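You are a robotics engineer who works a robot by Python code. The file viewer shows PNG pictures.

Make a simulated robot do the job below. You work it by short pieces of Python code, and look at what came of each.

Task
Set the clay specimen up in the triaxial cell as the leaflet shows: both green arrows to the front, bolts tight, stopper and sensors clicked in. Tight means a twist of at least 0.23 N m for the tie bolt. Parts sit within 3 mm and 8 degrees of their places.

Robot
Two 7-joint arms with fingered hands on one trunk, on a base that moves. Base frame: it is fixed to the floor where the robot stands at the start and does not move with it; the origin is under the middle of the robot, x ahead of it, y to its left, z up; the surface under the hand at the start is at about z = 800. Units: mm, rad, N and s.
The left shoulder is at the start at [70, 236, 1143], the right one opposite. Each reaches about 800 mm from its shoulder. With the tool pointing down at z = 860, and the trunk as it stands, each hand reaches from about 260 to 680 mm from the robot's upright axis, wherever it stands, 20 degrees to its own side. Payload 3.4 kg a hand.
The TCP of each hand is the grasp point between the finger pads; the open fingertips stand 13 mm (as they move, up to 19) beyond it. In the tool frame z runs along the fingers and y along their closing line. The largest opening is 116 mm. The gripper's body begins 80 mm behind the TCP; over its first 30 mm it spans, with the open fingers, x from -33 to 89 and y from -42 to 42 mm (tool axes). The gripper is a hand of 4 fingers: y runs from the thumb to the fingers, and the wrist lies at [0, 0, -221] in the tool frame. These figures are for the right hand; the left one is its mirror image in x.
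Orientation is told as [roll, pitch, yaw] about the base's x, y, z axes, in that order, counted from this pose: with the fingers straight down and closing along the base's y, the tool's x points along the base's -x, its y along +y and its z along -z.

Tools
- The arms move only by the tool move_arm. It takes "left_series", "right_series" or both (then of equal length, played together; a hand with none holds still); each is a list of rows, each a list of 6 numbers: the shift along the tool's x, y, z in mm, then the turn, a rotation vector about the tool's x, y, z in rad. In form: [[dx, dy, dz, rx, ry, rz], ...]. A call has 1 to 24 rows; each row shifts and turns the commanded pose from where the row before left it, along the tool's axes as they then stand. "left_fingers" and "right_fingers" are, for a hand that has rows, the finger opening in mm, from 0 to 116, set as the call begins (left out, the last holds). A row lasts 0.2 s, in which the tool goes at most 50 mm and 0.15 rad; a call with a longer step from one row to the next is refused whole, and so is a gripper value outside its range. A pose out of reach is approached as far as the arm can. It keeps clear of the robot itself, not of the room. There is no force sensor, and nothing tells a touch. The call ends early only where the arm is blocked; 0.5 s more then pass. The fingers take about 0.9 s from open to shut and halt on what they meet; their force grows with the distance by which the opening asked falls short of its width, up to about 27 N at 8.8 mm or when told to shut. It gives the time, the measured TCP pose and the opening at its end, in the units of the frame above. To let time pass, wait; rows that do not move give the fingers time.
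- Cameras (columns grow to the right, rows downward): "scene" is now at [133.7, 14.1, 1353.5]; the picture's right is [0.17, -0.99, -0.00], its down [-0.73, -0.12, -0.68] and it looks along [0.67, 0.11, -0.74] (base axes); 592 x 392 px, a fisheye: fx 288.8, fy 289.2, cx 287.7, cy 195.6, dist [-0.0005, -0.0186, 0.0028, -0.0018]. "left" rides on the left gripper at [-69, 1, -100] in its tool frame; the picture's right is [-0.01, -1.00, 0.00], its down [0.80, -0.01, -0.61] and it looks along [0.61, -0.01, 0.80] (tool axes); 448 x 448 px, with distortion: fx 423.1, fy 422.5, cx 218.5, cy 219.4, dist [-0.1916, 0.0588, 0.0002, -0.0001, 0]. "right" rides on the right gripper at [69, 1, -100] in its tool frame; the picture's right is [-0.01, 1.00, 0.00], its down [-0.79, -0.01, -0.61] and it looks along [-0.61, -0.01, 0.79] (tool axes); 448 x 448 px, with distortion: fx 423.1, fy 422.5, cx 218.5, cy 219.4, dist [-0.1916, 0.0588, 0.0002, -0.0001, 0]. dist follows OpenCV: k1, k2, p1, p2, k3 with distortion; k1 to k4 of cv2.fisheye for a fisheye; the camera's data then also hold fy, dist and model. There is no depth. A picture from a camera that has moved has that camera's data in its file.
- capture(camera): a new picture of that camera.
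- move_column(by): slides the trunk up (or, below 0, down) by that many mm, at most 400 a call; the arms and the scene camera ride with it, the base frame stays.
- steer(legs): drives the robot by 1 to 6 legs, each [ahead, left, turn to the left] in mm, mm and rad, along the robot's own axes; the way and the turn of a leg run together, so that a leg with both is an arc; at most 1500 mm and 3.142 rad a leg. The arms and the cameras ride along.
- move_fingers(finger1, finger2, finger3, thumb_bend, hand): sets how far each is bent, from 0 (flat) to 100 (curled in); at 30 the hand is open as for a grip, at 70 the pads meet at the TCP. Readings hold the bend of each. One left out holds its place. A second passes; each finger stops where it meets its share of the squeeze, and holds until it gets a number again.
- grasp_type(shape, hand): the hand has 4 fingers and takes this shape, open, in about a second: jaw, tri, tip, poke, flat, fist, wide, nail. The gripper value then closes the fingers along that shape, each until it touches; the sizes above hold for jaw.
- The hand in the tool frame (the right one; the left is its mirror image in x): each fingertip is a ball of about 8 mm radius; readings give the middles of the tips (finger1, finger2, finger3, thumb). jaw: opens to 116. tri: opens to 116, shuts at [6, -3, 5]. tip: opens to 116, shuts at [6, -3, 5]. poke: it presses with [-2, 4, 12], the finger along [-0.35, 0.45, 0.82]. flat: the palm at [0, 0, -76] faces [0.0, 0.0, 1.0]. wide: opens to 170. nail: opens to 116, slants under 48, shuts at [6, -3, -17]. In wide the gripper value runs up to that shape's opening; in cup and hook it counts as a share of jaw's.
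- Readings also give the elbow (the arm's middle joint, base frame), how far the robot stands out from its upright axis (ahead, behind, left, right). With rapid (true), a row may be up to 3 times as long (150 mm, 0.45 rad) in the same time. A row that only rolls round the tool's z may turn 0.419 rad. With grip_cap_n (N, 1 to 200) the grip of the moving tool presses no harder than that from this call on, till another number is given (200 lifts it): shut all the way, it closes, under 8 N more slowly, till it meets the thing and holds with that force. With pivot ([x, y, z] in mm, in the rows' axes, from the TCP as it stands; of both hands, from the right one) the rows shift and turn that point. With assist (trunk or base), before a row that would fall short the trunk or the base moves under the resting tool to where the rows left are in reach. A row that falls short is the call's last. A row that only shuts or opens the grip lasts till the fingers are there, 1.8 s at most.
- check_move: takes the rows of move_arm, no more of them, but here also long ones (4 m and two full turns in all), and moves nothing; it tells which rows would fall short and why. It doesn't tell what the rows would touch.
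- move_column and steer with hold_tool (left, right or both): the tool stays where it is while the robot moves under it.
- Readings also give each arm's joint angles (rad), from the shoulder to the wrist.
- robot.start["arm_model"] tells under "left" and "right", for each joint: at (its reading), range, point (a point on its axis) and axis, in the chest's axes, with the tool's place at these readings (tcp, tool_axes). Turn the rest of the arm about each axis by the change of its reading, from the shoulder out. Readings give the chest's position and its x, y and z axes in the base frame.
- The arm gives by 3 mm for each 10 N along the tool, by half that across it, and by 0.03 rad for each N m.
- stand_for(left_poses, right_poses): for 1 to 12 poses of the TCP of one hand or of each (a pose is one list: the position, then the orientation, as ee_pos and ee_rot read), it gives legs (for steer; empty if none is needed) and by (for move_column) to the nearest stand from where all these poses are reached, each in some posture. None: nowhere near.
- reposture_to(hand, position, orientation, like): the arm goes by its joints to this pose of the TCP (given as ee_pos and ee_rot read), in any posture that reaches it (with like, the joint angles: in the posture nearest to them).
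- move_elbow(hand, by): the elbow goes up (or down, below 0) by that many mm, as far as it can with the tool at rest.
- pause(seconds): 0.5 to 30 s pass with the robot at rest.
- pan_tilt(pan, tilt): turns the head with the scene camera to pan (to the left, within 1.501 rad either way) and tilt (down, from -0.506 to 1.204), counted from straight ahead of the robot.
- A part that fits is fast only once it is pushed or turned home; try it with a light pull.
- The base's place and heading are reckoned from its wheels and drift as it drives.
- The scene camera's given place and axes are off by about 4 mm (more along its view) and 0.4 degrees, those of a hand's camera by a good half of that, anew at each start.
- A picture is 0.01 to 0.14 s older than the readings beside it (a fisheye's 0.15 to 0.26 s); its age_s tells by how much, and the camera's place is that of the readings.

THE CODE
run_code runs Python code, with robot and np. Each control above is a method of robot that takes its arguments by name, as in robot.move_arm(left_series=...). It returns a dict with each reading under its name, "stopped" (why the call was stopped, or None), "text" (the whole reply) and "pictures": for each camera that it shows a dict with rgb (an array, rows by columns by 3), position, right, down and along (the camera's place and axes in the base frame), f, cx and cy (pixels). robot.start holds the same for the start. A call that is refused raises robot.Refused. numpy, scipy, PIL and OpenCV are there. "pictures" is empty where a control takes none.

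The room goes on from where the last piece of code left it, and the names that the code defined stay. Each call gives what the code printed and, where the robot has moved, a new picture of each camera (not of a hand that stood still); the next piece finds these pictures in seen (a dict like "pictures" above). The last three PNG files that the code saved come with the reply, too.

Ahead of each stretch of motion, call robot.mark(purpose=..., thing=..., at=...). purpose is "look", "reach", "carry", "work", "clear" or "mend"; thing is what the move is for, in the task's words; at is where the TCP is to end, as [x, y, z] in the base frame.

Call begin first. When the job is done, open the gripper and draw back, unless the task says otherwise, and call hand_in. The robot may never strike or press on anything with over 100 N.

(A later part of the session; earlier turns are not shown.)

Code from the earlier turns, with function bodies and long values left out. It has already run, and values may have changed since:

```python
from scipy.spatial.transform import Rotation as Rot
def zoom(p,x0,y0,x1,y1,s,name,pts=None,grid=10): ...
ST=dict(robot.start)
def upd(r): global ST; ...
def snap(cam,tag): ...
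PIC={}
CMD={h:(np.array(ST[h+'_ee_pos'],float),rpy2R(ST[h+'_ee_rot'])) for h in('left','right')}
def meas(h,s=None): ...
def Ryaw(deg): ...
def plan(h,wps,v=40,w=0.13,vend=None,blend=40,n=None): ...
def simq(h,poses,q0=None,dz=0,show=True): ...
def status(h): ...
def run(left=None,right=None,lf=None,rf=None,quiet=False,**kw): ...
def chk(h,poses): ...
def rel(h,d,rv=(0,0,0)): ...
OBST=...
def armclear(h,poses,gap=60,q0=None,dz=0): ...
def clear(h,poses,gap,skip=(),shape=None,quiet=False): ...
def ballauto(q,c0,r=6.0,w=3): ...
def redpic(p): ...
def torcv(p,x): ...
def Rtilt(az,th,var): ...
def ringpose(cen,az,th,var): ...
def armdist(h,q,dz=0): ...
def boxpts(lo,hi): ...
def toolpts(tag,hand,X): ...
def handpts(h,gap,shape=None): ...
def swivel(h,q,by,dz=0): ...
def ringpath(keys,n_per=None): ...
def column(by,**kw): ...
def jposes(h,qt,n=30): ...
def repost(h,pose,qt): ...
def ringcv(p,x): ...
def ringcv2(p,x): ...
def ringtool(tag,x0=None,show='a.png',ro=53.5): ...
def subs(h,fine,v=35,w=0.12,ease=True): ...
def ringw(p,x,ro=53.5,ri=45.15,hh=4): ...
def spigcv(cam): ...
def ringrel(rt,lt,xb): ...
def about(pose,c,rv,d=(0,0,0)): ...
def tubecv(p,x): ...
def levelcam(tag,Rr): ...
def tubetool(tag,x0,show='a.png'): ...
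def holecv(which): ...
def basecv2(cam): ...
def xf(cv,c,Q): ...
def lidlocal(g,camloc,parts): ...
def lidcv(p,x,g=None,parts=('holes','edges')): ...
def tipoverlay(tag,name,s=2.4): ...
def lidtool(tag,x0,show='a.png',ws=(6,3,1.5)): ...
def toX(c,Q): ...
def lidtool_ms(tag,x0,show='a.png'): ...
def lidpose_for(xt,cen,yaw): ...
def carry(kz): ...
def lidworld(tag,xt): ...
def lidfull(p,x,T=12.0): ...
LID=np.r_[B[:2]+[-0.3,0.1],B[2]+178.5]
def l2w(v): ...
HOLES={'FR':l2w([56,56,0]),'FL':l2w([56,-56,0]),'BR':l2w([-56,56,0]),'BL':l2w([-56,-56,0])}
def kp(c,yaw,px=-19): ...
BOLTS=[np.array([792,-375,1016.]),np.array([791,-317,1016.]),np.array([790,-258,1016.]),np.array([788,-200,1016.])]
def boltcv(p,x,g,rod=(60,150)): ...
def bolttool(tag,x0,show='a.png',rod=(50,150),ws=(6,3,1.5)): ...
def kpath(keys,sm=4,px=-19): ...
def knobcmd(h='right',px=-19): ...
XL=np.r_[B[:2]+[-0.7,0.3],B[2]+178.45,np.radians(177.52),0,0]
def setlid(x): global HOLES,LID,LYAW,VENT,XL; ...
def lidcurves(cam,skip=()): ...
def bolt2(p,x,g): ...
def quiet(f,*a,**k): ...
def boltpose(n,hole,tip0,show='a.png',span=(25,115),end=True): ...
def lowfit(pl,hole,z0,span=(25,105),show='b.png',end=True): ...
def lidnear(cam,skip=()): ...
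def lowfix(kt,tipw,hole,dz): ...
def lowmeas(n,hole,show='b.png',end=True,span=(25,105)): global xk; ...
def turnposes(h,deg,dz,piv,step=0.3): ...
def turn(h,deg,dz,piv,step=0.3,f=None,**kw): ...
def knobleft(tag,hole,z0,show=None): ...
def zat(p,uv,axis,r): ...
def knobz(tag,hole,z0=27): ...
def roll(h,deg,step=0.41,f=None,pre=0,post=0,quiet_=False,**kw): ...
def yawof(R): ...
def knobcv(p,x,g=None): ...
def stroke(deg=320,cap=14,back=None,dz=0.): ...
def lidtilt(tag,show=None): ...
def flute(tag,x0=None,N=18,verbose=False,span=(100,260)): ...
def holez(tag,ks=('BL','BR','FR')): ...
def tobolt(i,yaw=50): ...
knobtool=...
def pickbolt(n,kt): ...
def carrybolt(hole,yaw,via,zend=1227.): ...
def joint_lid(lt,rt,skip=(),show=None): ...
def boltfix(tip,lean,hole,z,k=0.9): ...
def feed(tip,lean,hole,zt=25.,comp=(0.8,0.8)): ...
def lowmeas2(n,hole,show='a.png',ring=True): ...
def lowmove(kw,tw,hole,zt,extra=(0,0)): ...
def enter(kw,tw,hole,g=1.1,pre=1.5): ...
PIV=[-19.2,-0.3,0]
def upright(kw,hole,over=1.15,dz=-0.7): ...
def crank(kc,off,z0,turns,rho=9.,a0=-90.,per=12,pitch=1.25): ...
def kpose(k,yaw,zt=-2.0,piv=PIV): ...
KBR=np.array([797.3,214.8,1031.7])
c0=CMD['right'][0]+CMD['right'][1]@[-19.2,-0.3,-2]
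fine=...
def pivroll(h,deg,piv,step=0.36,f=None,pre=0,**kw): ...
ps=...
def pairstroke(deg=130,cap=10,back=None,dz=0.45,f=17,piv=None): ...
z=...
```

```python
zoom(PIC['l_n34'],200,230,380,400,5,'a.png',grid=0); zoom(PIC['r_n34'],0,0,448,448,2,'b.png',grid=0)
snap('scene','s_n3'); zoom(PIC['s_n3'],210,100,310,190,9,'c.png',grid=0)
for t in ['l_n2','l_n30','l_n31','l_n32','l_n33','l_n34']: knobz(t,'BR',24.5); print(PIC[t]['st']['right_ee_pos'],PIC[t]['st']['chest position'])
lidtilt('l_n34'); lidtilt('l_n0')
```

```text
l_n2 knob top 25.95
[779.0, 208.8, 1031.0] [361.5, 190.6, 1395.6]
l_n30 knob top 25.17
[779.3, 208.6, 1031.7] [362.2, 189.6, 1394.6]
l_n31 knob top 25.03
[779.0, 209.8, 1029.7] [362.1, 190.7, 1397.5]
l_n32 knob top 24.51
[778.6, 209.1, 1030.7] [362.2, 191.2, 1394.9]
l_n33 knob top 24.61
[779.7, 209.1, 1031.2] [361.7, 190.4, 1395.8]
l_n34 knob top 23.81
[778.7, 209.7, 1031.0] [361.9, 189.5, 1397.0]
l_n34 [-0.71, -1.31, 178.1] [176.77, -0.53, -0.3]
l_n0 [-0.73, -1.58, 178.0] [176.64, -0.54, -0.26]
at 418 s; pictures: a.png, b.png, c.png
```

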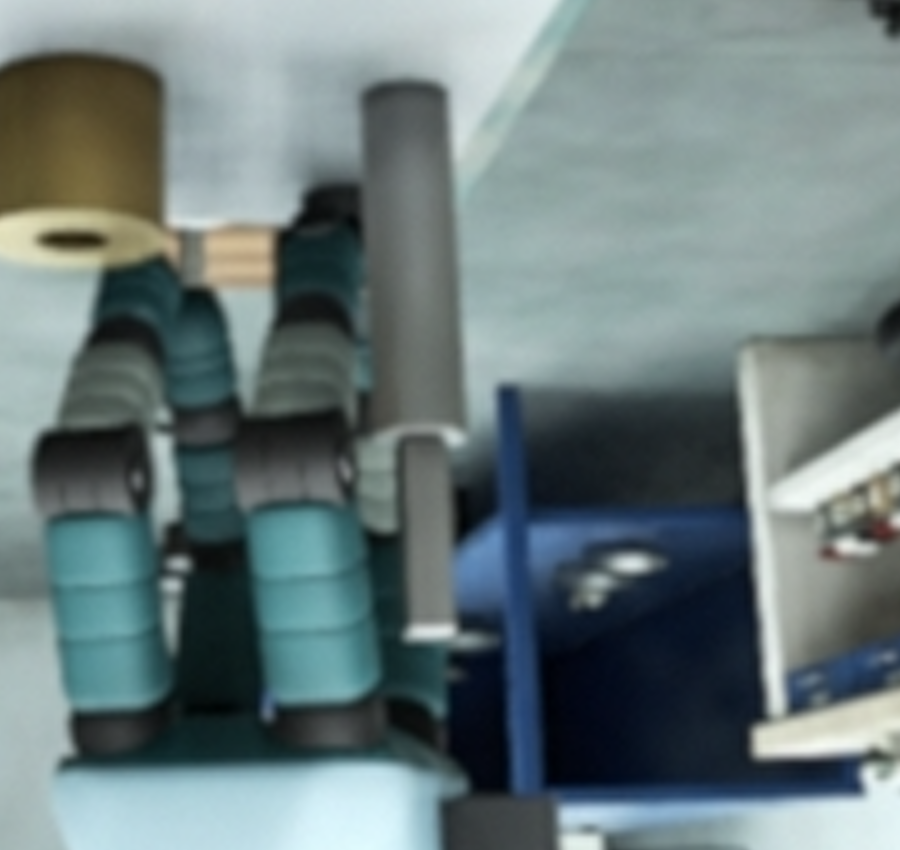

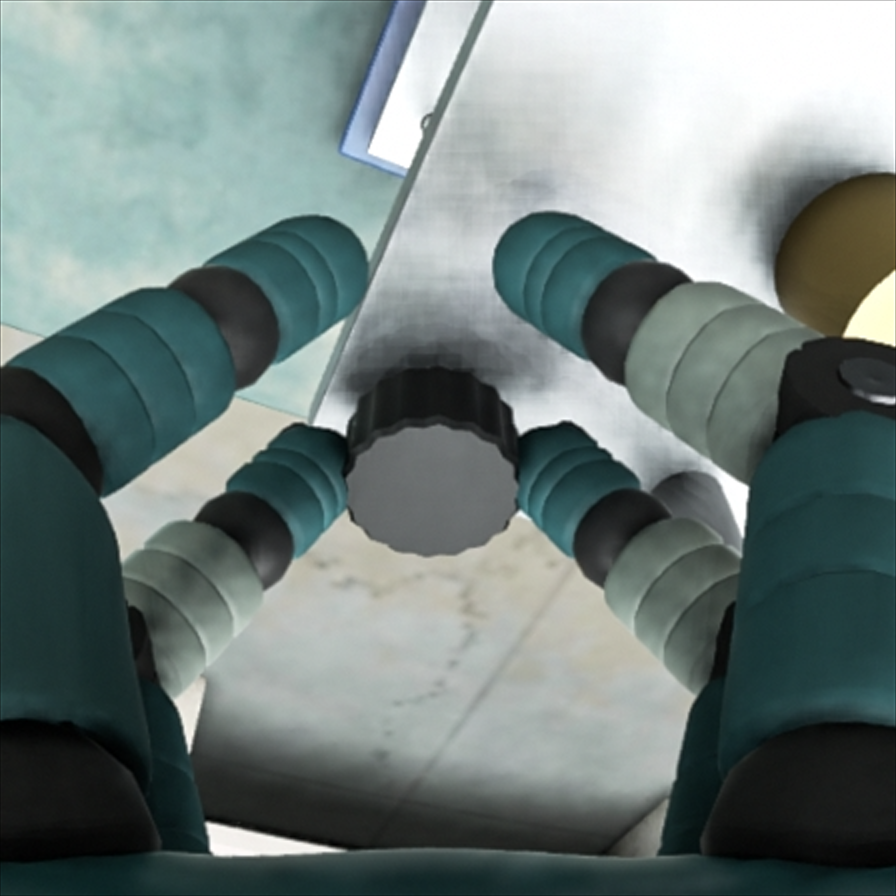

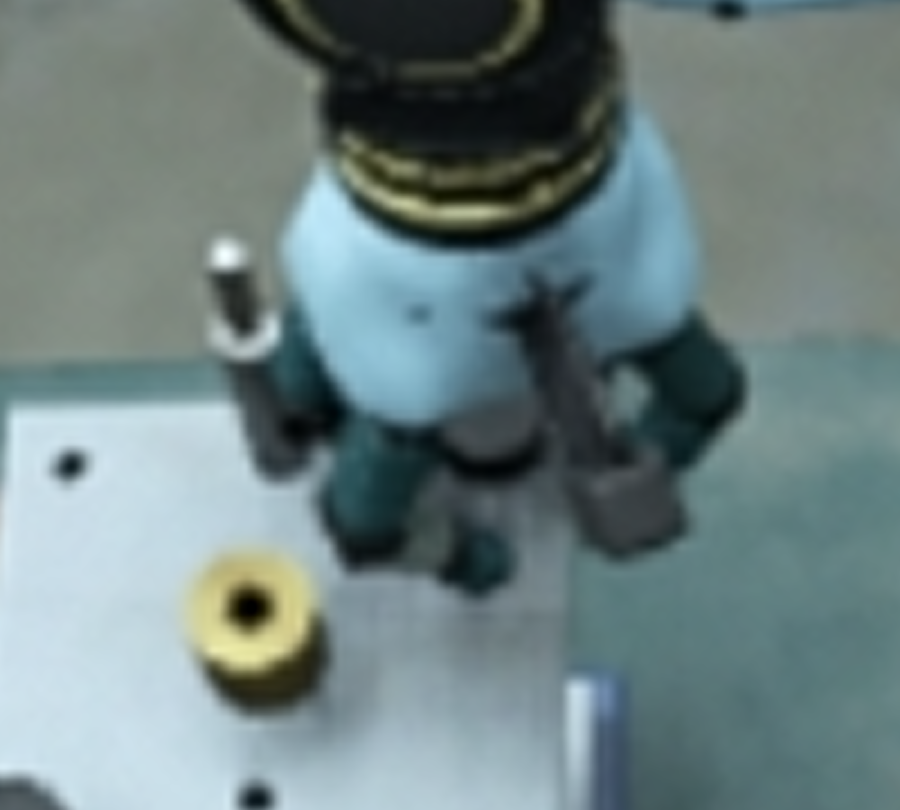

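```python
OBST['kBR']=(HOLES['BR'][:2],15,LID[2],LID[2]+24.5)
def tobolt2(i,yaw=50,first=((0,-2,24),(0,-60,52))):
    b=BOLTS[i]+[0.5,-0.5,0.5]; c0=knobcmd(); y0=yawof(CMD['right'][1])
    fine=kpath([(c0,y0),(c0+first[0],y0+(yaw-y0)*.08),(c0+first[1],y0+(yaw-y0)*.3),(b+[-8,60,62],yaw),(b+[0,0,42],yaw),(b+[0,0,18],yaw)],sm=3)
    return [CMD['right']]+subs('right',fine,v=48,w=0.145)
ps=tobolt2(2); print(len(ps),[np.round(a[0]).tolist() for a in ps])
clear('right',ps,40,skip=('kBR',)); clear('right',ps[2:],40); armclear('right',ps,40); _=simq('right',ps); chk('right',ps)
for t in PIC:
    if t.startswith('r_b') or t.startswith('r_c'): print(t,PIC[t]['st']['right_ee_pos'],PIC[t]['st']['right_finger_gap'],PIC[t]['st']['right_joint angles'],PIC[t]['st']['chest position'])
```

```text
14 [[780.0, 209.0, 1027.0], [781.0, 201.0, 1049.0], [781.0, 162.0, 1071.0], [781.0, 118.0, 1079.0], [779.0, 73.0, 1080.0], [778.0, 28.0, 1080.0], [776.0, -17.0, 1081.0], [775.0, -63.0, 1082.0], [773.0, -108.0, 1082.0], [772.0, -153.0, 1083.0], [771.0, -198.0, 1083.0], [774.0, -242.0, 1074.0], [778.0, -271.0, 1055.0], [778.0, -273.0, 1040.0]]
clearance {'post': (5, 0), 'bush': (10, 0), 'tube': (20, 0), 'bolts': (24, 13), 'bolts2': (11, 13), 'lid': (8, 0)}
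clearance {'post': (42, 0), 'bolts': (24, 11), 'bolts2': (11, 11), 'kBR': (29, 0)}
right leaflet clearance (189, 'hand', 0) max ik err 0.0 end q [1.6, 1.37, -2.03, 1.62, 1.55, -1.14, -2.2] elbow [ 504. -311. 1387.]
   0 [ 780.4  209.2 1026.7] [1.43, 0.16, -1.87, 1.5, 1.45, -1.24, -0.54] err 0.0 elbow [ 697.  -65. 1351.]
   3 [ 780.6  117.9 1079.1] [1.56, 0.5, -1.86, 1.81, 1.49, -1.29, -0.79] err 0.0 elbow [ 679. -156. 1388.]
   6 [ 776.2  -17.4 1080.9] [1.62, 0.94, -1.93, 1.99, 1.47, -1.26, -1.19] err 0.0 elbow [ 608. -254. 1397.]
   9 [ 772.1 -152.7 1082.7] [1.67, 1.3, -1.98, 1.95, 1.48, -1.27, -1.73] err 0.0 elbow [ 524. -305. 1396.]
   12 [ 778.  -270.9 1054.6] [1.63, 1.4, -2.01, 1.65, 1.55, -1.19, -2.19] err 0.0 elbow [ 498. -313. 1390.]
   13 [ 778.3 -273.1 1039.5] [1.6, 1.37, -2.03, 1.62, 1.55, -1.14, -2.2] err 0.0 elbow [ 504. -311. 1387.]
check: every row is in reach
right fingertips at the last pose, as now bent (base frame): [[755.0, -277.0, 1039.0], [777.0, -246.0, 1039.0], [807.0, -270.0, 1039.0], [781.0, -297.0, 1040.0]]
r_b0 [779.4, -388.6, 1083.0] 51.9 [1.698, 1.41, -2.007, 1.281, 1.684, -1.283, -2.601] [361.1, 187.5, 1393.2]
r_b1 [779.9, -389.8, 1015.0] 51.9 [1.529, 1.302, -2.073, 1.155, 1.799, -1.079, -2.653] [360.9, 187.1, 1393.9]
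r_b2 [780.2, -388.6, 1014.5] 20.4 [1.525, 1.3, -2.073, 1.155, 1.799, -1.075, -2.651] [361.1, 187.0, 1393.9]
r_b3 [780.1, -387.8, 1086.4] 20.5 [1.679, 1.414, -1.976, 1.286, 1.674, -1.29, -2.595] [361.0, 186.9, 1393.9]
r_b4 [707.9, 324.2, 1235.0] 21.1 [1.866, -0.143, -1.62, 1.47, 1.868, -1.508, -2.601] [360.9, 190.0, 1391.6]
r_b5 [706.6, 323.7, 1219.1] 21.1 [1.857, -0.15, -1.66, 1.487, 1.862, -1.477, -2.59] [360.9, 190.1, 1391.9]
r_b6 [704.3, 324.8, 1195.7] 21.1 [1.817, -0.157, -1.693, 1.492, 1.826, -1.442, -2.58] [361.0, 190.2, 1391.9]
r_b7 [702.8, 322.8, 1042.7] 21.1 [1.555, -0.239, -1.963, 1.4, 1.623, -1.192, -2.566] [362.2, 190.9, 1392.8]
r_b8 [706.6, 321.7, 1039.1] 21.1 [1.534, -0.222, -1.957, 1.382, 1.634, -1.183, -2.602] [362.2, 190.9, 1392.8]
r_b9 [705.1, 321.7, 1037.7] 21.1 [1.539, -0.229, -1.965, 1.391, 1.621, -1.185, -2.585] [362.1, 190.9, 1392.8]
r_b10 [706.0, 322.1, 1037.4] 21.1 [1.541, -0.248, -1.97, 1.375, 1.618, -1.201, -2.578] [362.0, 191.1, 1392.8]
r_b11 [706.1, 323.1, 1037.5] 21.1 [1.541, -0.25, -1.97, 1.377, 1.618, -1.201, -2.574] [362.1, 191.0, 1392.8]
r_b12 [705.5, 323.8, 1034.0] 21.7 [1.538, -0.253, -1.979, 1.363, 1.627, -1.187, -2.587] [359.7, 189.9, 1394.2]
r_b13 [706.3, 323.3, 1037.5] 21.6 [1.548, -0.243, -1.977, 1.391, 1.614, -1.182, -2.569] [361.6, 190.7, 1392.2]
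r_b14 [704.9, 322.3, 1037.4] 21.6 [1.55, -0.236, -1.974, 1.4, 1.611, -1.176, -2.566] [361.7, 190.8, 1392.3]
r_b15 [705.6, 323.0, 1034.3] 21.6 [1.539, -0.232, -1.981, 1.396, 1.602, -1.162, -2.567] [361.8, 191.0, 1392.3]
r_b16 [706.6, 324.0, 1030.8] 21.7 [1.536, -0.234, -1.983, 1.395, 1.599, -1.161, -2.566] [360.8, 189.4, 1392.7]
r_b17 [674.2, 343.6, 1029.4] 20.4 [1.454, -0.295, -1.929, 1.391, 1.499, -1.236, 0.663] [362.0, 190.6, 1392.8]
r_b18 [708.2, 340.9, 1030.1] 20.5 [1.431, -0.274, -1.888, 1.295, 1.503, -1.269, 2.728] [363.1, 190.8, 1389.7]
r_b19 [686.6, 333.0, 1029.3] 43.0 [1.496, -0.26, -1.944, 1.391, 1.564, -1.211, -2.793] [361.3, 190.8, 1389.0]
r_b20 [688.7, 333.3, 1028.8] 12.1 [1.494, -0.262, -1.944, 1.382, 1.566, -1.211, -2.8] [361.3, 190.6, 1389.1]
r_b21 [688.7, 333.1, 1027.9] 3.7 [1.415, -0.241, -1.894, 1.377, 1.471, -1.269, 2.78] [361.6, 190.4, 1394.5]
r_b22 [691.4, 332.0, 1026.8] 3.3 [1.422, -0.246, -1.906, 1.375, 1.478, -1.257, 2.784] [362.6, 190.7, 1393.3]
r_b23 [690.6, 331.9, 1027.1] 4.3 [1.431, -0.248, -1.915, 1.372, 1.494, -1.243, 1.035] [363.2, 189.6, 1394.7]
r_b24 [691.6, 332.2, 1026.6] 0.1 [1.449, -0.246, -1.911, 1.382, 1.508, -1.246, 1.913] [362.3, 190.0, 1388.1]
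r_b25 [690.0, 331.0, 1028.6] 0.1 [1.415, -0.241, -1.892, 1.375, 1.475, -1.271, 2.78] [361.2, 188.2, 1391.2]
r_b26 [688.5, 333.6, 1026.5] 35.0 [1.457, -0.255, -1.925, 1.377, 1.52, -1.234, 0.166] [361.6, 190.8, 1390.7]
r_b27 [690.7, 334.1, 1025.1] 1.0 [1.442, -0.255, -1.92, 1.37, 1.506, -1.241, 0.688] [362.5, 191.4, 1392.8]
r_b28 [690.7, 333.9, 1024.9] 1.0 [1.433, -0.251, -1.916, 1.367, 1.501, -1.244, 1.208] [362.1, 190.1, 1394.4]
r_b29 [690.2, 332.5, 1024.5] 1.0 [1.431, -0.243, -1.908, 1.384, 1.487, -1.25, 2.793] [362.7, 191.5, 1390.1]
r_b30 [689.8, 333.3, 1027.1] 34.7 [1.459, -0.257, -1.936, 1.372, 1.531, -1.222, -2.805] [361.5, 191.5, 1395.4]
r_b31 [689.6, 332.8, 1025.6] 0.0 [1.454, -0.258, -1.937, 1.37, 1.522, -1.222, -0.536] [362.4, 191.2, 1393.9]
r_b32 [689.6, 332.9, 1025.7] 0.0 [1.449, -0.257, -1.93, 1.372, 1.513, -1.229, -0.36] [362.9, 191.4, 1393.8]
r_b33 [689.4, 333.0, 1025.7] 0.0 [1.471, -0.26, -1.936, 1.381, 1.536, -1.222, -0.915] [363.3, 190.6, 1390.0]
r_b34 [690.6, 332.5, 1078.8] 52.5 [1.559, -0.225, -1.848, 1.449, 1.595, -1.302, -1.604] [361.2, 191.0, 1392.5]
r_c0 [780.0, -332.6, 1041.3] 52.5 [1.674, 1.393, -2.094, 1.454, 1.644, -1.154, -2.412] [360.9, 188.0, 1391.4]
r_c1 [779.5, -328.5, 1015.0] 52.5 [1.606, 1.353, -2.108, 1.422, 1.662, -1.075, -2.409] [361.0, 188.0, 1391.4]
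r_c2 [778.1, -328.8, 1013.9] 20.5 [1.604, 1.354, -2.108, 1.424, 1.66, -1.073, -2.409] [361.0, 187.9, 1391.4]
r_c3 [810.1, 204.3, 1232.5] 21.8 [1.824, 0.215, -1.676, 1.518, 1.817, -1.534, -2.738] [361.0, 189.3, 1392.5]
r_c4 [806.9, 200.6, 1218.4] 21.8 [1.799, 0.243, -1.689, 1.564, 1.787, -1.499, -2.723] [361.1, 189.6, 1392.5]
r_c5 [810.5, 199.4, 1060.4] 21.8 [1.538, 0.194, -1.878, 1.491, 1.562, -1.237, -2.723] [362.5, 189.0, 1394.2]
r_c6 [808.6, 201.4, 1041.9] 21.8 [1.501, 0.173, -1.894, 1.461, 1.536, -1.213, -2.723] [362.5, 188.9, 1394.2]
r_c7 [809.2, 202.5, 1031.2] 21.8 [1.484, 0.159, -1.906, 1.44, 1.518, -1.204, -2.719] [362.4, 188.9, 1394.3]
r_c8 [781.1, 208.3, 1031.3] 21.8 [1.478, 0.161, -1.902, 1.529, 1.489, -1.227, -0.672] [362.5, 189.8, 1394.3]
r_c9 [796.6, 214.4, 1060.7] 0.0 [1.517, 0.143, -1.862, 1.477, 1.546, -1.274, -1.756] [361.3, 190.1, 1398.0]
r_c10 [796.2, 209.7, 1051.6] 0.0 [1.489, 0.166, -1.859, 1.485, 1.511, -1.255, -1.761] [358.9, 190.8, 1397.1]
r_c11 [798.5, 215.3, 1048.7] 0.0 [1.47, 0.145, -1.852, 1.452, 1.506, -1.264, -1.77] [359.4, 191.4, 1398.8]
r_c12 [790.0, 211.1, 1049.9] 0.0 [1.499, 0.147, -1.878, 1.504, 1.504, -1.253, -1.714] [361.0, 188.5, 1398.4]
at 418 s; pictures: scene
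```

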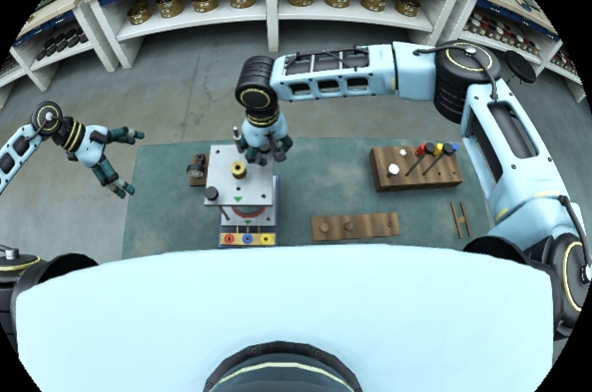

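```python
robot.mark(purpose='reach',thing='tie bolt',at=[float(v) for v in ps[-1][0]-[0,0,26]])
run(right=ps,rf=40)
snap('right','r_d0'); snap('left','l_d0'); knobz('l_d0','BR',23.8); knobz('l_d0','FL',23)
p,R=meas('right'); x0=Ryaw(0)@(R.T@(BOLTS[2]-p)); print(x0); kt=knobtool('r_d0',x0)
```

```text
right t 422.4 pos [ 779.4 -270.5 1043.2] rpy [0.001, 0.007, 0.88] off [1.1 2.6 3.7] [-0.005, 0.005, 0.007] gap 40.0 
   q [1.494, 1.388, -1.899, 1.639, 1.522, -1.173, -2.192] elbow [503.3, -314.6, 1386.3] chest [360.3, 187.9, 1400.2] 
   tips [[19.8, 27.8, 5.2], [-19.1, 28.3, 4.9], [-18.4, -28.8, 5.3], [18.1, -27.6, 5.0]] [56.0, 56.0, 56.0, 56.0] 
l_d0 knob top 23.97
l_d0 knob top 23.03
[ 16.6  -0.2 -27.1]
fit [19.756, 1.647, -25.173] med 0.41 [95]
knob top in tool [-19.76, 1.65, 25.17]
at 422 s; pictures: scene, right, a.png
```

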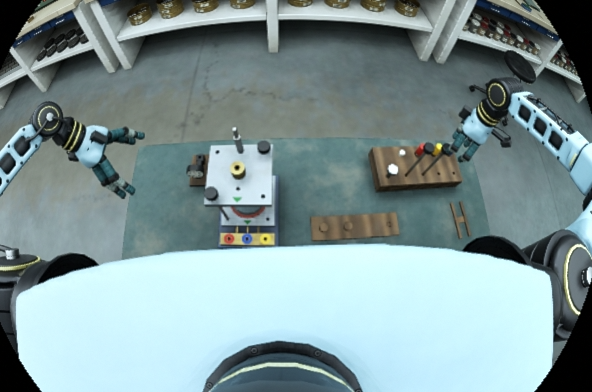

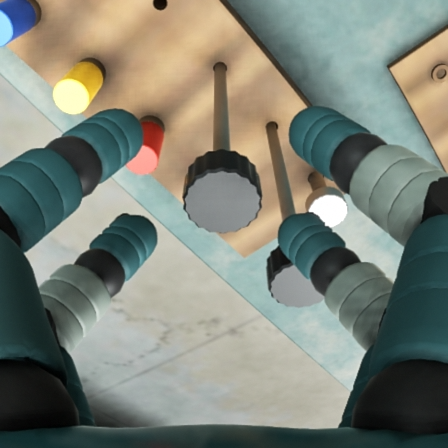

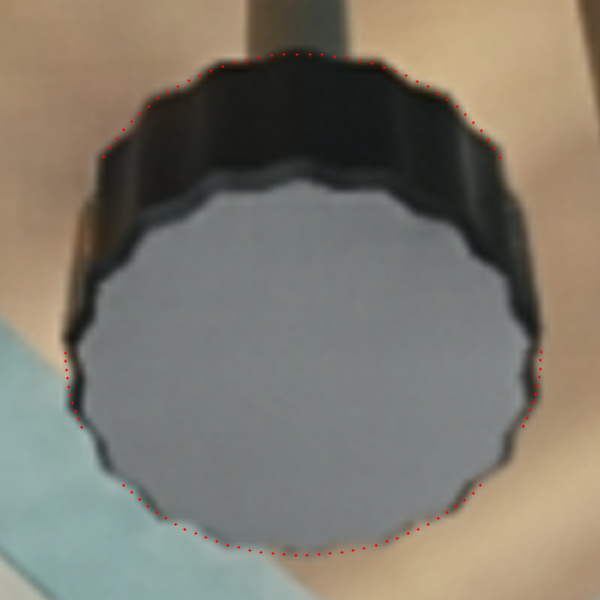

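```python
def resync(h,k=1.0):
    p,R=meas(h); p0,R0_=CMD[h]; CMD[h]=(p0+k*(p-p0),Rot.from_rotvec(k*Rot.from_matrix(R@R0_.T).as_rotvec()).as_matrix()@R0_)
resync('right')
p,R=CMD['right']; kw=p+R@kt; print(kw)
t=kpose(kw,50,piv=[-19.5,-0.3]); p0=CMD['right'][0]; d=t[0]-p0
run(right=[(p0+d*[1,1,0.4],t[1]),(p0+d*[1,1,0.8],t[1]),t],quiet=True)
snap('right','r_d1'); kt=knobtool('r_d1',np.r_[19.5,-0.3,2],show=None,zp=1.5)
d=kt-np.array([-19.5,-0.3,-2.0]); d=np.where(abs(d)>0.4,d,0)
run(right=[rel('right',d)]*4,rf=17,grip_cap_n=12); snap('right','r_d2'); kt=knobtool('r_d2',np.r_[19.5,-0.3,2],zp=1.5)
```

```text
[ 790.6 -254.3 1017.9]
fit [19.403, 0.661, 0.819] med 0.46 [96]
knob top in tool [-19.4, 0.66, -0.82]
right t 424.9 pos [ 778.4 -268.3 1015.8] rpy [-0.003, -0.005, 0.87] off [1.3 0.2 1.1] [0.002, -0.006, -0.003] gap 20.6 
   q [1.426, 1.367, -1.89, 1.614, 1.518, -1.107, -2.183] elbow [503.2, -309.7, 1368.6] chest [360.7, 187.3, 1393.5] 
   tips [[19.0, 4.3, -1.0], [-19.4, 19.8, 4.3], [-19.2, -18.6, 3.8], [17.9, -9.6, 1.1]] [73.0, 62.0, 62.0, 65.0] 
fit [19.298, 0.059, 1.577] med 0.40 [88]
knob top in tool [-19.3, 0.06, -1.58]
at 425 s; pictures: scene, right, a.png
```

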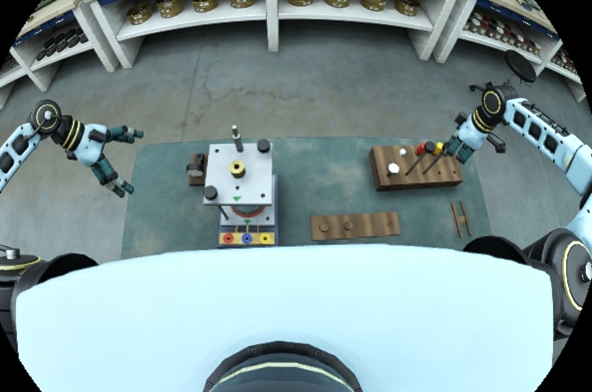

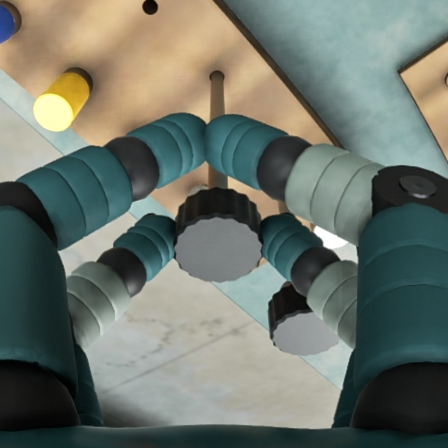

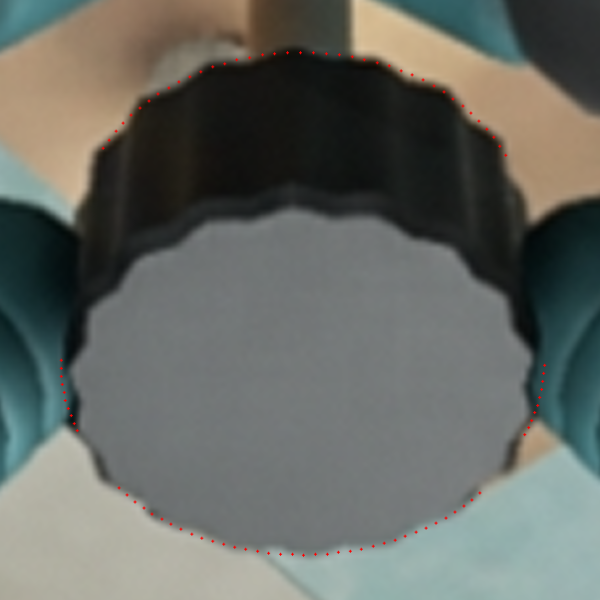

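```python
OBST.pop('bolts2',None)
ps=carrybolt('FR',15,[(728,-190,1205,.25),(695,90,1240,.8),(685,200,1236,.97)])
clear('right',ps,22); armclear('right',ps,22); _=simq('right',ps); chk('right',ps)
rod=np.array([[a[0]+a[1]@[-19,0,z] for z in (20,60,110,160,210)] for a in ps[4:]]).reshape(-1,3)
print('rod to bolt 4',np.min(np.linalg.norm(rod[:,:2]-BOLTS[3][:2],axis=1)+1000*(rod[:,2]>1030)))
```

```text
[[774, -249, 896], [751, -237, 933], [738, -213, 968], [728, -181, 997], [722, -138, 1006], [717, -94, 1012], [712, -50, 1017], [706, -6, 1023], [701, 38, 1028], [696, 82, 1033], [692, 126, 1034], [688, 171, 1032], [685, 206, 1028], [684, 221, 1022]]
clearance {'bolts': (17, 0)}
right leaflet clearance (192, 'hand', 14) max ik err 0.0 end q [1.83, 0.24, -1.58, 1.99, 1.82, -1.51, -0.1] elbow [ 688.  -88. 1464.]
   0 [ 777.1 -268.5 1019.7] [1.43, 1.36, -1.89, 1.61, 1.52, -1.13, -2.18] err 0.0 elbow [ 506. -312. 1373.]
   4 [ 762.2 -263.9 1106.3] [1.59, 1.51, -1.79, 1.8, 1.53, -1.38, -2.15] err 0.0 elbow [ 469. -321. 1388.]
   8 [ 706.9 -150.  1216.4] [1.77, 1.54, -1.61, 2.25, 1.67, -1.69, -1.53] err 0.0 elbow [ 459. -323. 1399.]
   12 [ 684.    29.4 1238.5] [1.82, 0.98, -1.57, 2.34, 1.82, -1.62, -0.65] err 0.0 elbow [ 596. -261. 1437.]
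   16 [ 666.5  201.1 1237.5] [1.84, 0.29, -1.57, 2.03, 1.84, -1.53, -0.12] err 0.0 elbow [ 685. -103. 1465.]
   17 [ 665.7  216.  1232. ] [1.83, 0.24, -1.58, 1.99, 1.82, -1.51, -0.1] err 0.0 elbow [ 688.  -88. 1464.]
check: every row is in reach
right fingertips at the last pose, as now bent (base frame): [[647.0, 213.0, 1235.0], [679.0, 238.0, 1230.0], [689.0, 200.0, 1230.0], [651.0, 201.0, 1233.0]]
rod to bolt 4 51.28555135956486
at 425 s; pictures: scene
```

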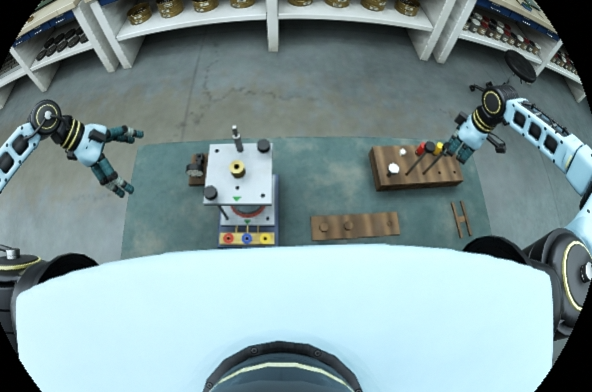

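```python
robot.mark(purpose='carry',thing='tie bolt',at=[666.,216.,1032.])
run(right=ps)
snap('left','l_d3'); snap('right','r_d3'); 
x=joint_lid('l_d3','r_d3'); print(XL-x)
zoom(PIC['l_d3'],80,180,300,448,3,'c.png',grid=0)
```

```text
right t 430.1 pos [ 666.3  214.8 1233.9] rpy [0.002, -0.005, 0.257] off [ 0.6 -1.2  1.9] [0.003, -0.004, -0.005] gap 17.8 
   q [1.857, 0.255, -1.587, 2.018, 1.838, -1.499, -0.086] elbow [687.0, -90.6, 1469.7] chest [360.9, 189.9, 1392.1] 
   tips [[18.9, 16.6, 3.5], [-18.2, 18.8, 4.2], [-19.0, -20.5, 5.2], [18.9, -17.8, 5.3]] [65.0, 62.0, 62.0, 64.0] 
fit [743.172, 273.976, 3.088] med 0.25 [119, 96]
lid [-0.38, -0.03] 176.9
[-0.2 -0.3  0.  -0.   0.   0. ]
at 430 s; pictures: scene, right, c.png
```

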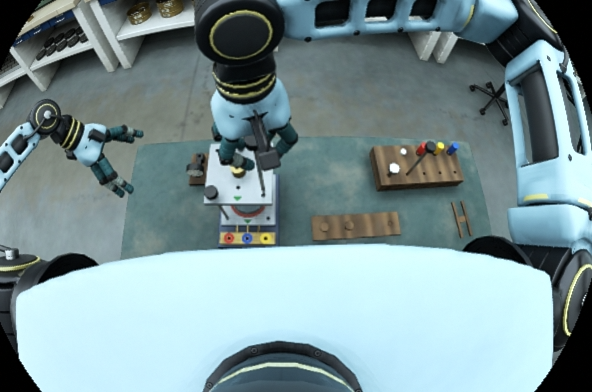

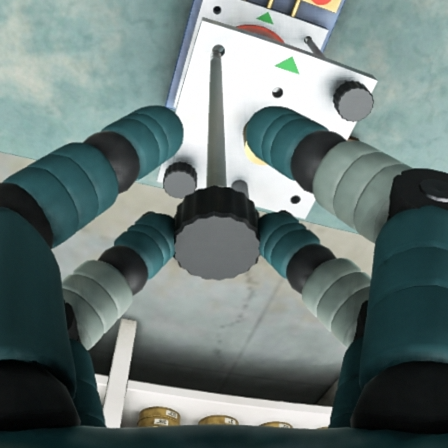

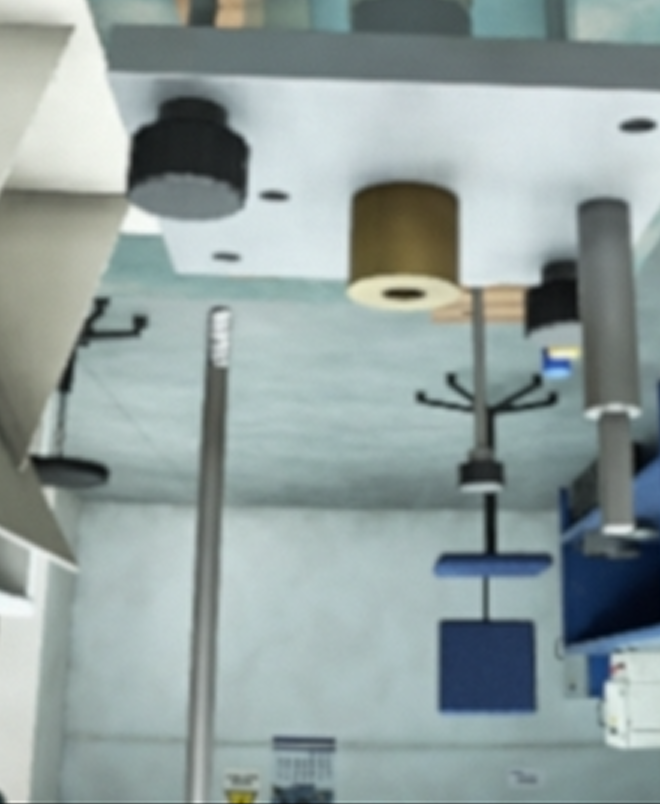

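```python
setlid(x)
tip,lean=boltpose('d4','FR',HOLES['FR']+[0,0,18])
```

```text
fit [682.541, 217.958, 1021.946, 0.0, 0.011] med 0.06 [50]
fit [680.186, 217.522, 1021.946, -0.006, 0.032, 210.637] med 0.16 [84]
tip-hole: left [-1.7 -3.1 16.8] right [-4.  -3.6 16.8] => [-2.22, -3.29, 16.76] lean [0.0123, 0.0013]
at 430 s; pictures: a.png, b.png
```

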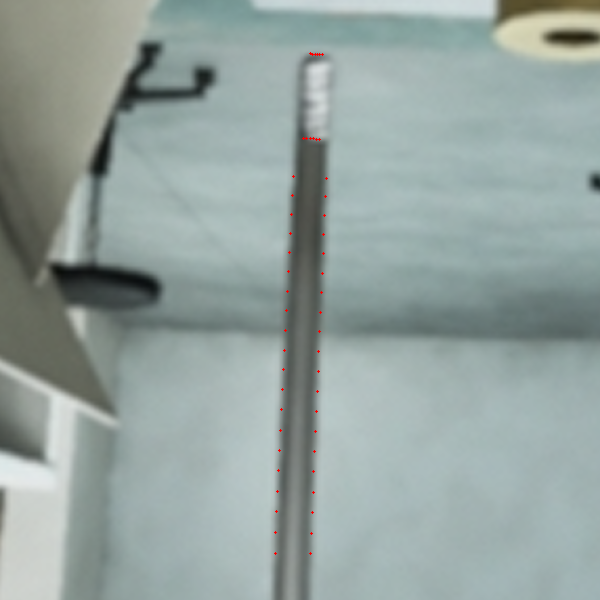

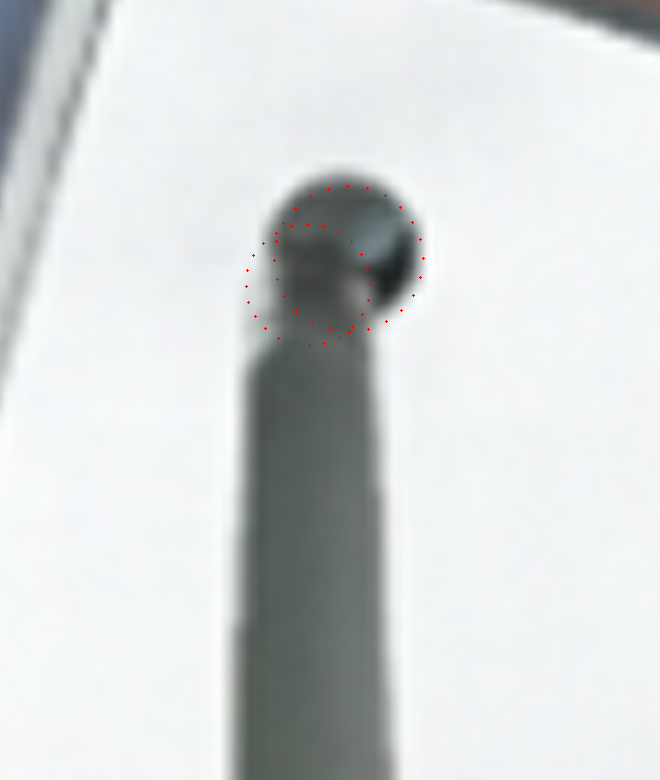

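```python
t=boltfix(tip,lean,'FR',3.5); run(right=plan('right',[t],n=4))
tip,lean=boltpose('d5','FR',HOLES['FR']+[0,0,3.5])
```

```text
right t 431.6 pos [ 665.8  217.4 1220.5] rpy [-0.004, -0.015, 0.26] off [ 1.3 -1.9  2. ] [0.0, 0.0, -0.002] gap 17.7 
   q [1.841, 0.237, -1.613, 2.026, 1.799, -1.478, -0.065] elbow [691.1, -87.2, 1463.9] chest [360.9, 189.9, 1392.1] 
   tips [[18.9, 16.6, 3.5], [-18.2, 18.8, 4.2], [-19.8, -19.1, 4.6], [18.9, -17.8, 5.3]] [65.0, 62.0, 62.0, 64.0] 
fit [683.848, 219.873, 1008.737, -0.0, -0.002] med 0.07 [47]
fit [682.735, 219.882, 1008.737, -0.008, 0.016, 210.938] med 0.11 [86]
tip-hole: left [-0.4 -1.2  3.5] right [-1.5 -1.2  3.5] => [-0.61, -1.08, 3.55] lean [-0.0004, 0.0042]
at 432 s; pictures: scene, right, a.png, b.png
```

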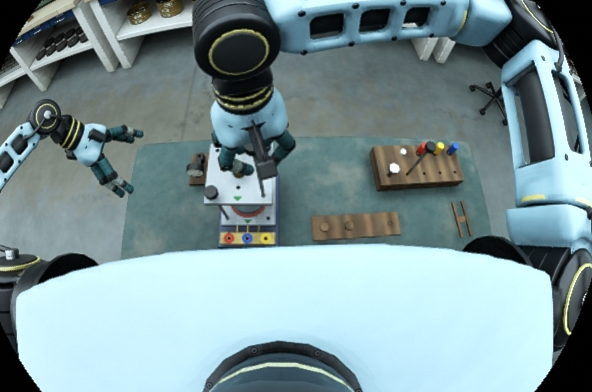

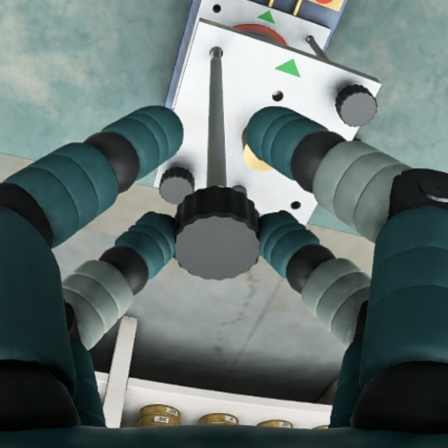

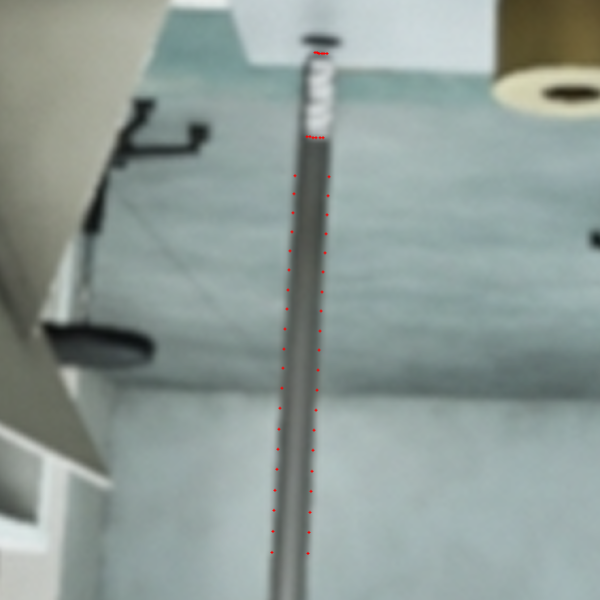

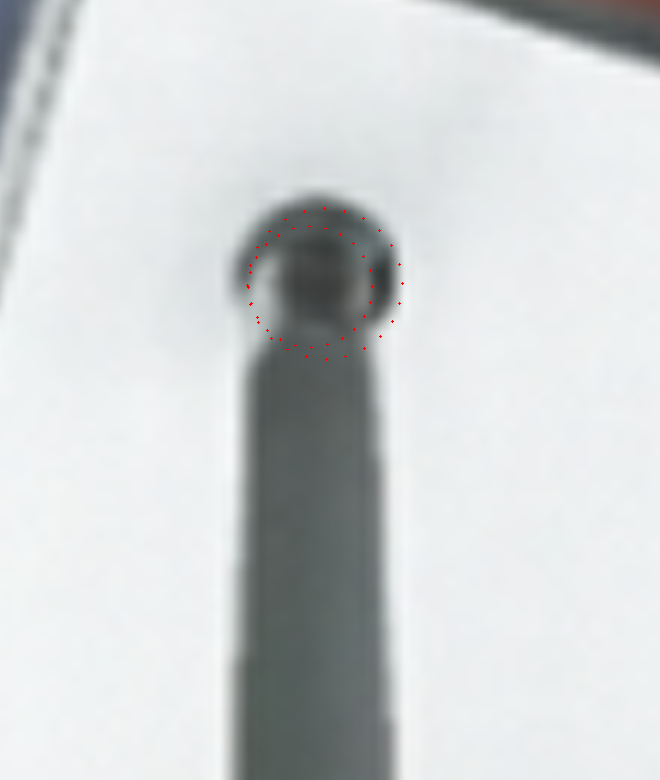

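```python
rows=feed(tip,lean,'FR',zt=25.,comp=(0.5,0.5))
run(right=rows[:3],quiet=True); snap('right','r_d6'); snap('left','l_d6'); kt=knobtool('r_d6',np.r_[19.5,-0.3,2],show=None,zp=1.5); status('right')
off=meas('right')[0]-CMD['right'][0]
zoom(PIC['l_d6'],130,245,180,305,12,'a.png',grid=0)
if abs(kt[2]+1.6)<1.6 and off[2]<4.2:
    run(right=rows[3:]); kw,tw=lowmeas2('d7','FR')
```

```text
fit [19.635, -0.43, 0.227] med 0.52 [95]
knob top in tool [-19.64, -0.43, -0.23]
right t 432.8 pos [ 666.1  217.7 1208. ] rpy [-0.004, -0.015, 0.26] off [ 1.2 -2.2  2.1] [0.0, 0.0, -0.002] gap 17.7 
   q [1.822, 0.234, -1.637, 2.032, 1.768, -1.459, -0.058] elbow [692.9, -88.7, 1459.6] chest [360.9, 189.9, 1392.1] 
   tips [[18.9, 16.6, 3.5], [-18.2, 18.8, 4.2], [-19.8, -19.1, 4.6], [18.9, -17.8, 5.3]] [65.0, 62.0, 62.0, 64.0] 
right t 434.8 pos [ 665.8  217.9 1063.9] rpy [-0.001, -0.022, 0.259] off [ 0.5 -1.7  2.5] [0.002, -0.003, -0.003] gap 17.7 
   q [1.613, 0.157, -1.943, 1.974, 1.436, -1.222, 0.0] elbow [700.2, -66.3, 1391.9] chest [360.8, 189.8, 1390.4] 
   tips [[18.9, 16.6, 3.5], [-18.2, 18.8, 4.2], [-19.8, -19.1, 4.6], [18.9, -17.8, 5.3]] [65.0, 62.0, 62.0, 64.0] 
fit [682.974, 219.656, 850.29] med 0.13 [57, 70]
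right only [-0.51, 0.72] knob in tool [-20.1, -0.4, 0.5] | knob - lid hole [0.8, 1.6, 57.63] | rod in lid hole [0.18, 0.7] | tip - base hole [-1.93, -1.13, 23.55] L 212.5
at 435 s; pictures: scene, right, a.png, b.png
```

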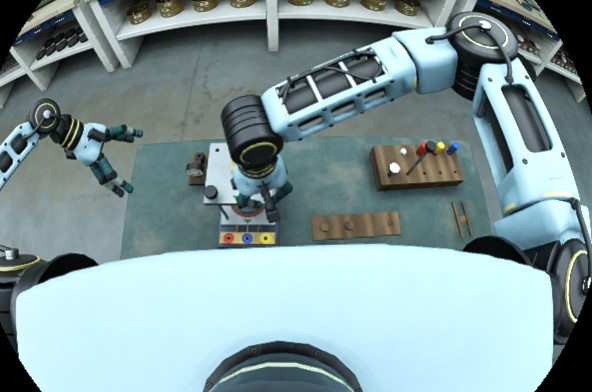

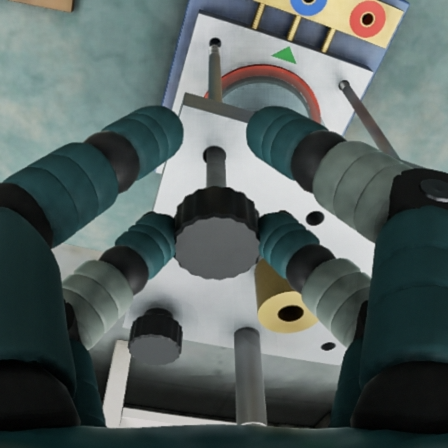

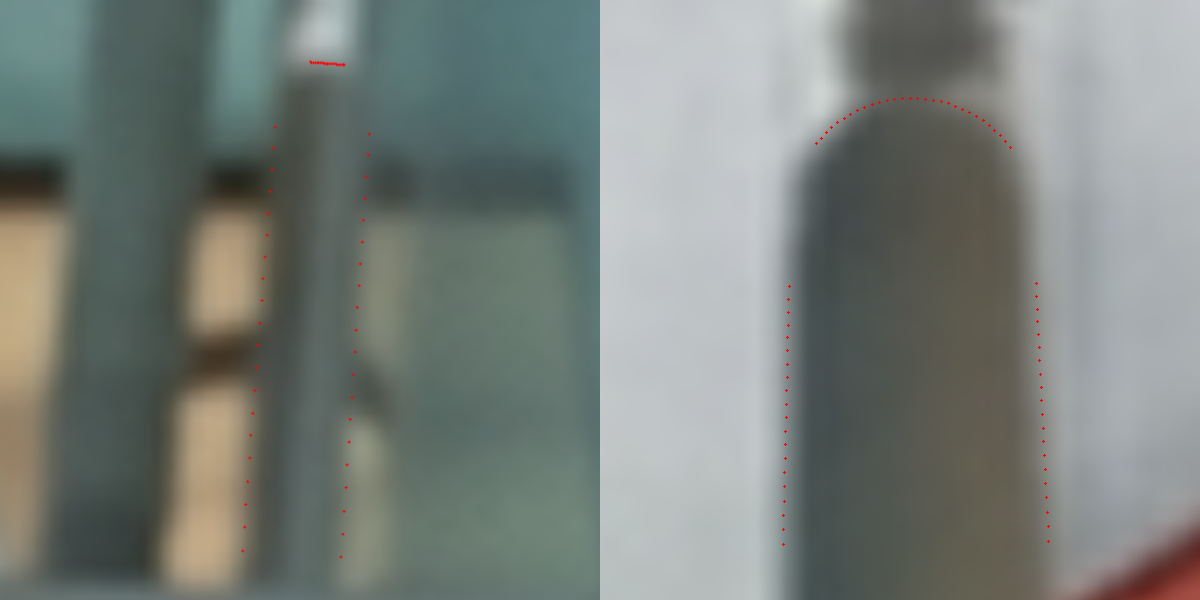

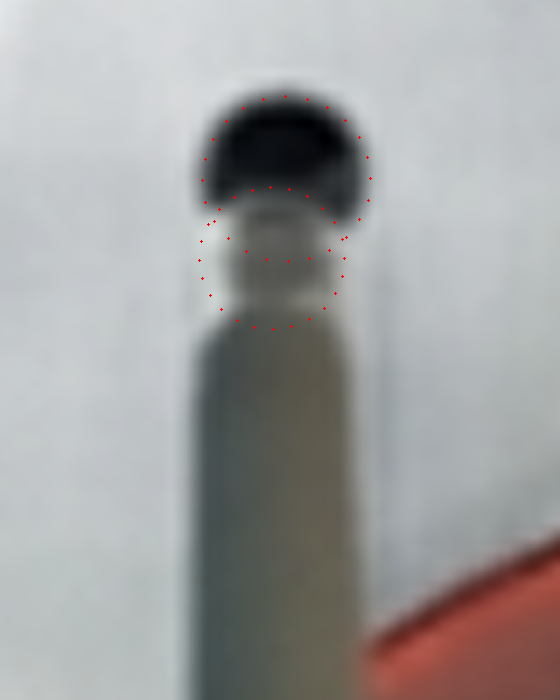

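```python
lowmove(kw,tw,'FR',6); kw,tw=lowmeas2('d8','FR')
```

```text
move [-0.97, -1.53, -17.55]
right t 435.9 pos [ 665.   216.8 1046. ] rpy [-0.001, -0.022, 0.261] off [ 0.7 -1.3  2.1] [0.002, -0.003, -0.001] gap 17.7 
   q [1.583, 0.15, -1.972, 1.958, 1.398, -1.197, 0.005] elbow [698.9, -62.4, 1382.3] chest [360.9, 190.1, 1390.4] 
   tips [[18.9, 16.6, 3.5], [-18.2, 18.8, 4.2], [-19.8, -19.1, 4.6], [18.9, -17.8, 5.3]] [65.0, 62.0, 62.0, 64.0] 
fit [685.118, 220.264, 834.065] med 0.07 [54, 69]
right only [-0.06, -0.59] knob in tool [-20.0, -0.4, 0.2] | knob - lid hole [-0.58, -0.02, 41.17] | rod in lid hole [-0.25, -0.2] | tip - base hole [0.22, -0.53, 7.32] L 212.3
at 436 s; pictures: scene, right, a.png, b.png
```

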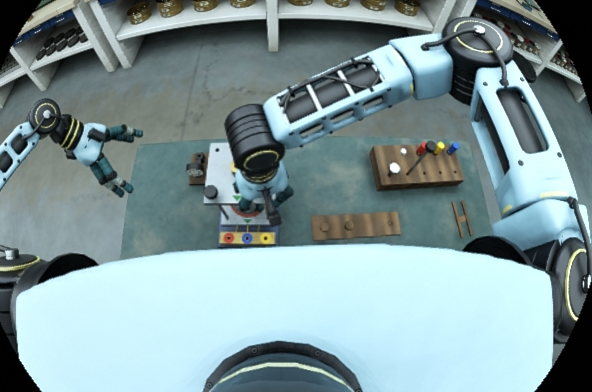

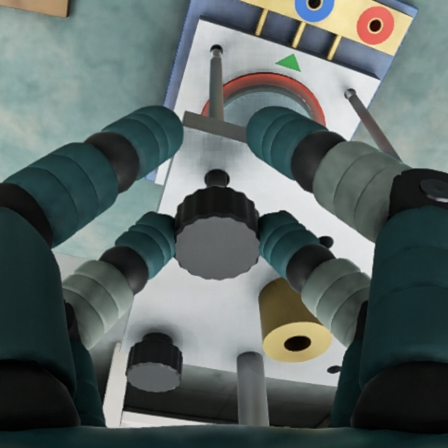

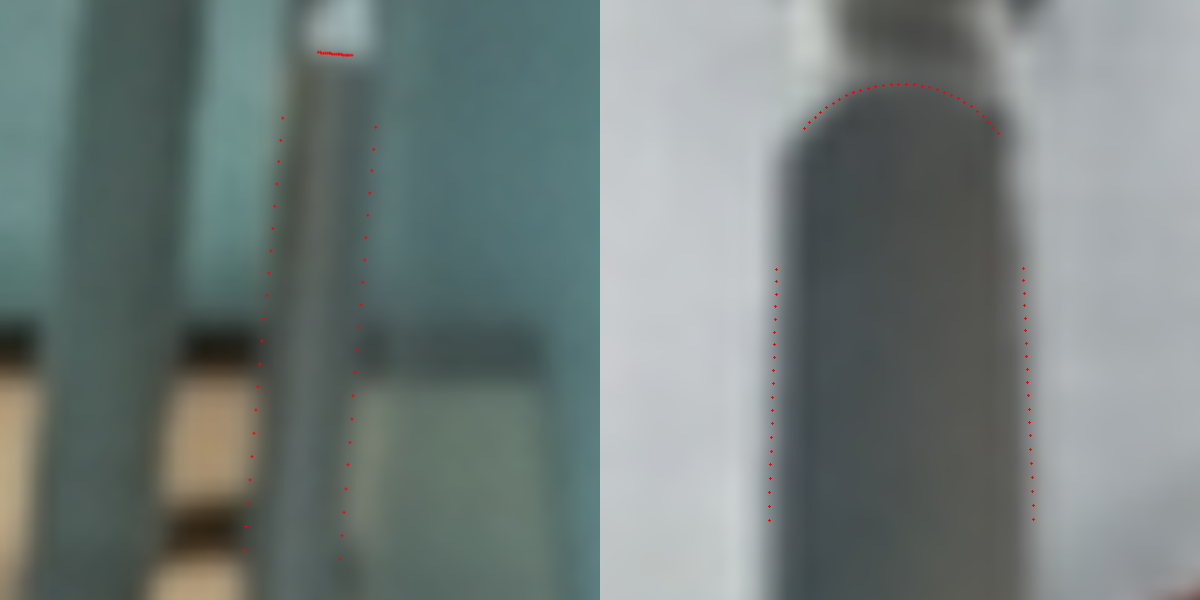

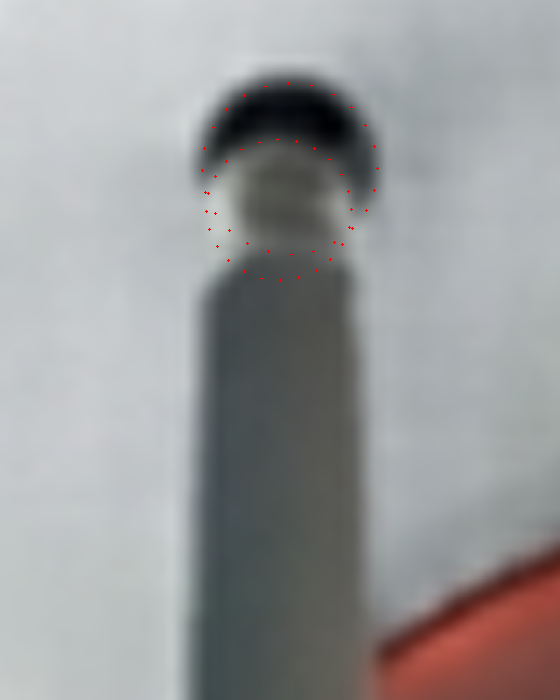

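```python
enter(kw,tw,'FR',g=0.8); kw,tw=lowmeas2('d9','FR')
```

```text
right t 437.2 pos [ 665.   215.6 1034.1] rpy [0.0, -0.024, 0.259] off [ 0.7 -2.5  3.4] [0.002, -0.005, -0.003] gap 17.8 
   q [1.559, 0.143, -1.993, 1.939, 1.37, -1.182, 0.007] elbow [704.7, -64.2, 1376.0] chest [360.8, 189.4, 1390.5] 
   tips [[18.9, 16.6, 3.5], [-18.2, 18.8, 4.2], [-19.8, -19.1, 4.6], [18.9, -17.8, 5.3]] [65.0, 62.0, 62.0, 64.0] 
fit [678.916, 219.112, 822.053] med 0.15 [32, 67]
right only [-6.4, -1.8] knob in tool [-19.7, -0.5, -0.2] | knob - lid hole [-0.45, -0.96, 29.58] | rod in lid hole [-1.26, -1.13] | tip - base hole [-5.99, -1.68, -4.69] L 212.7
at 437 s; pictures: scene, right, a.png, b.png
```

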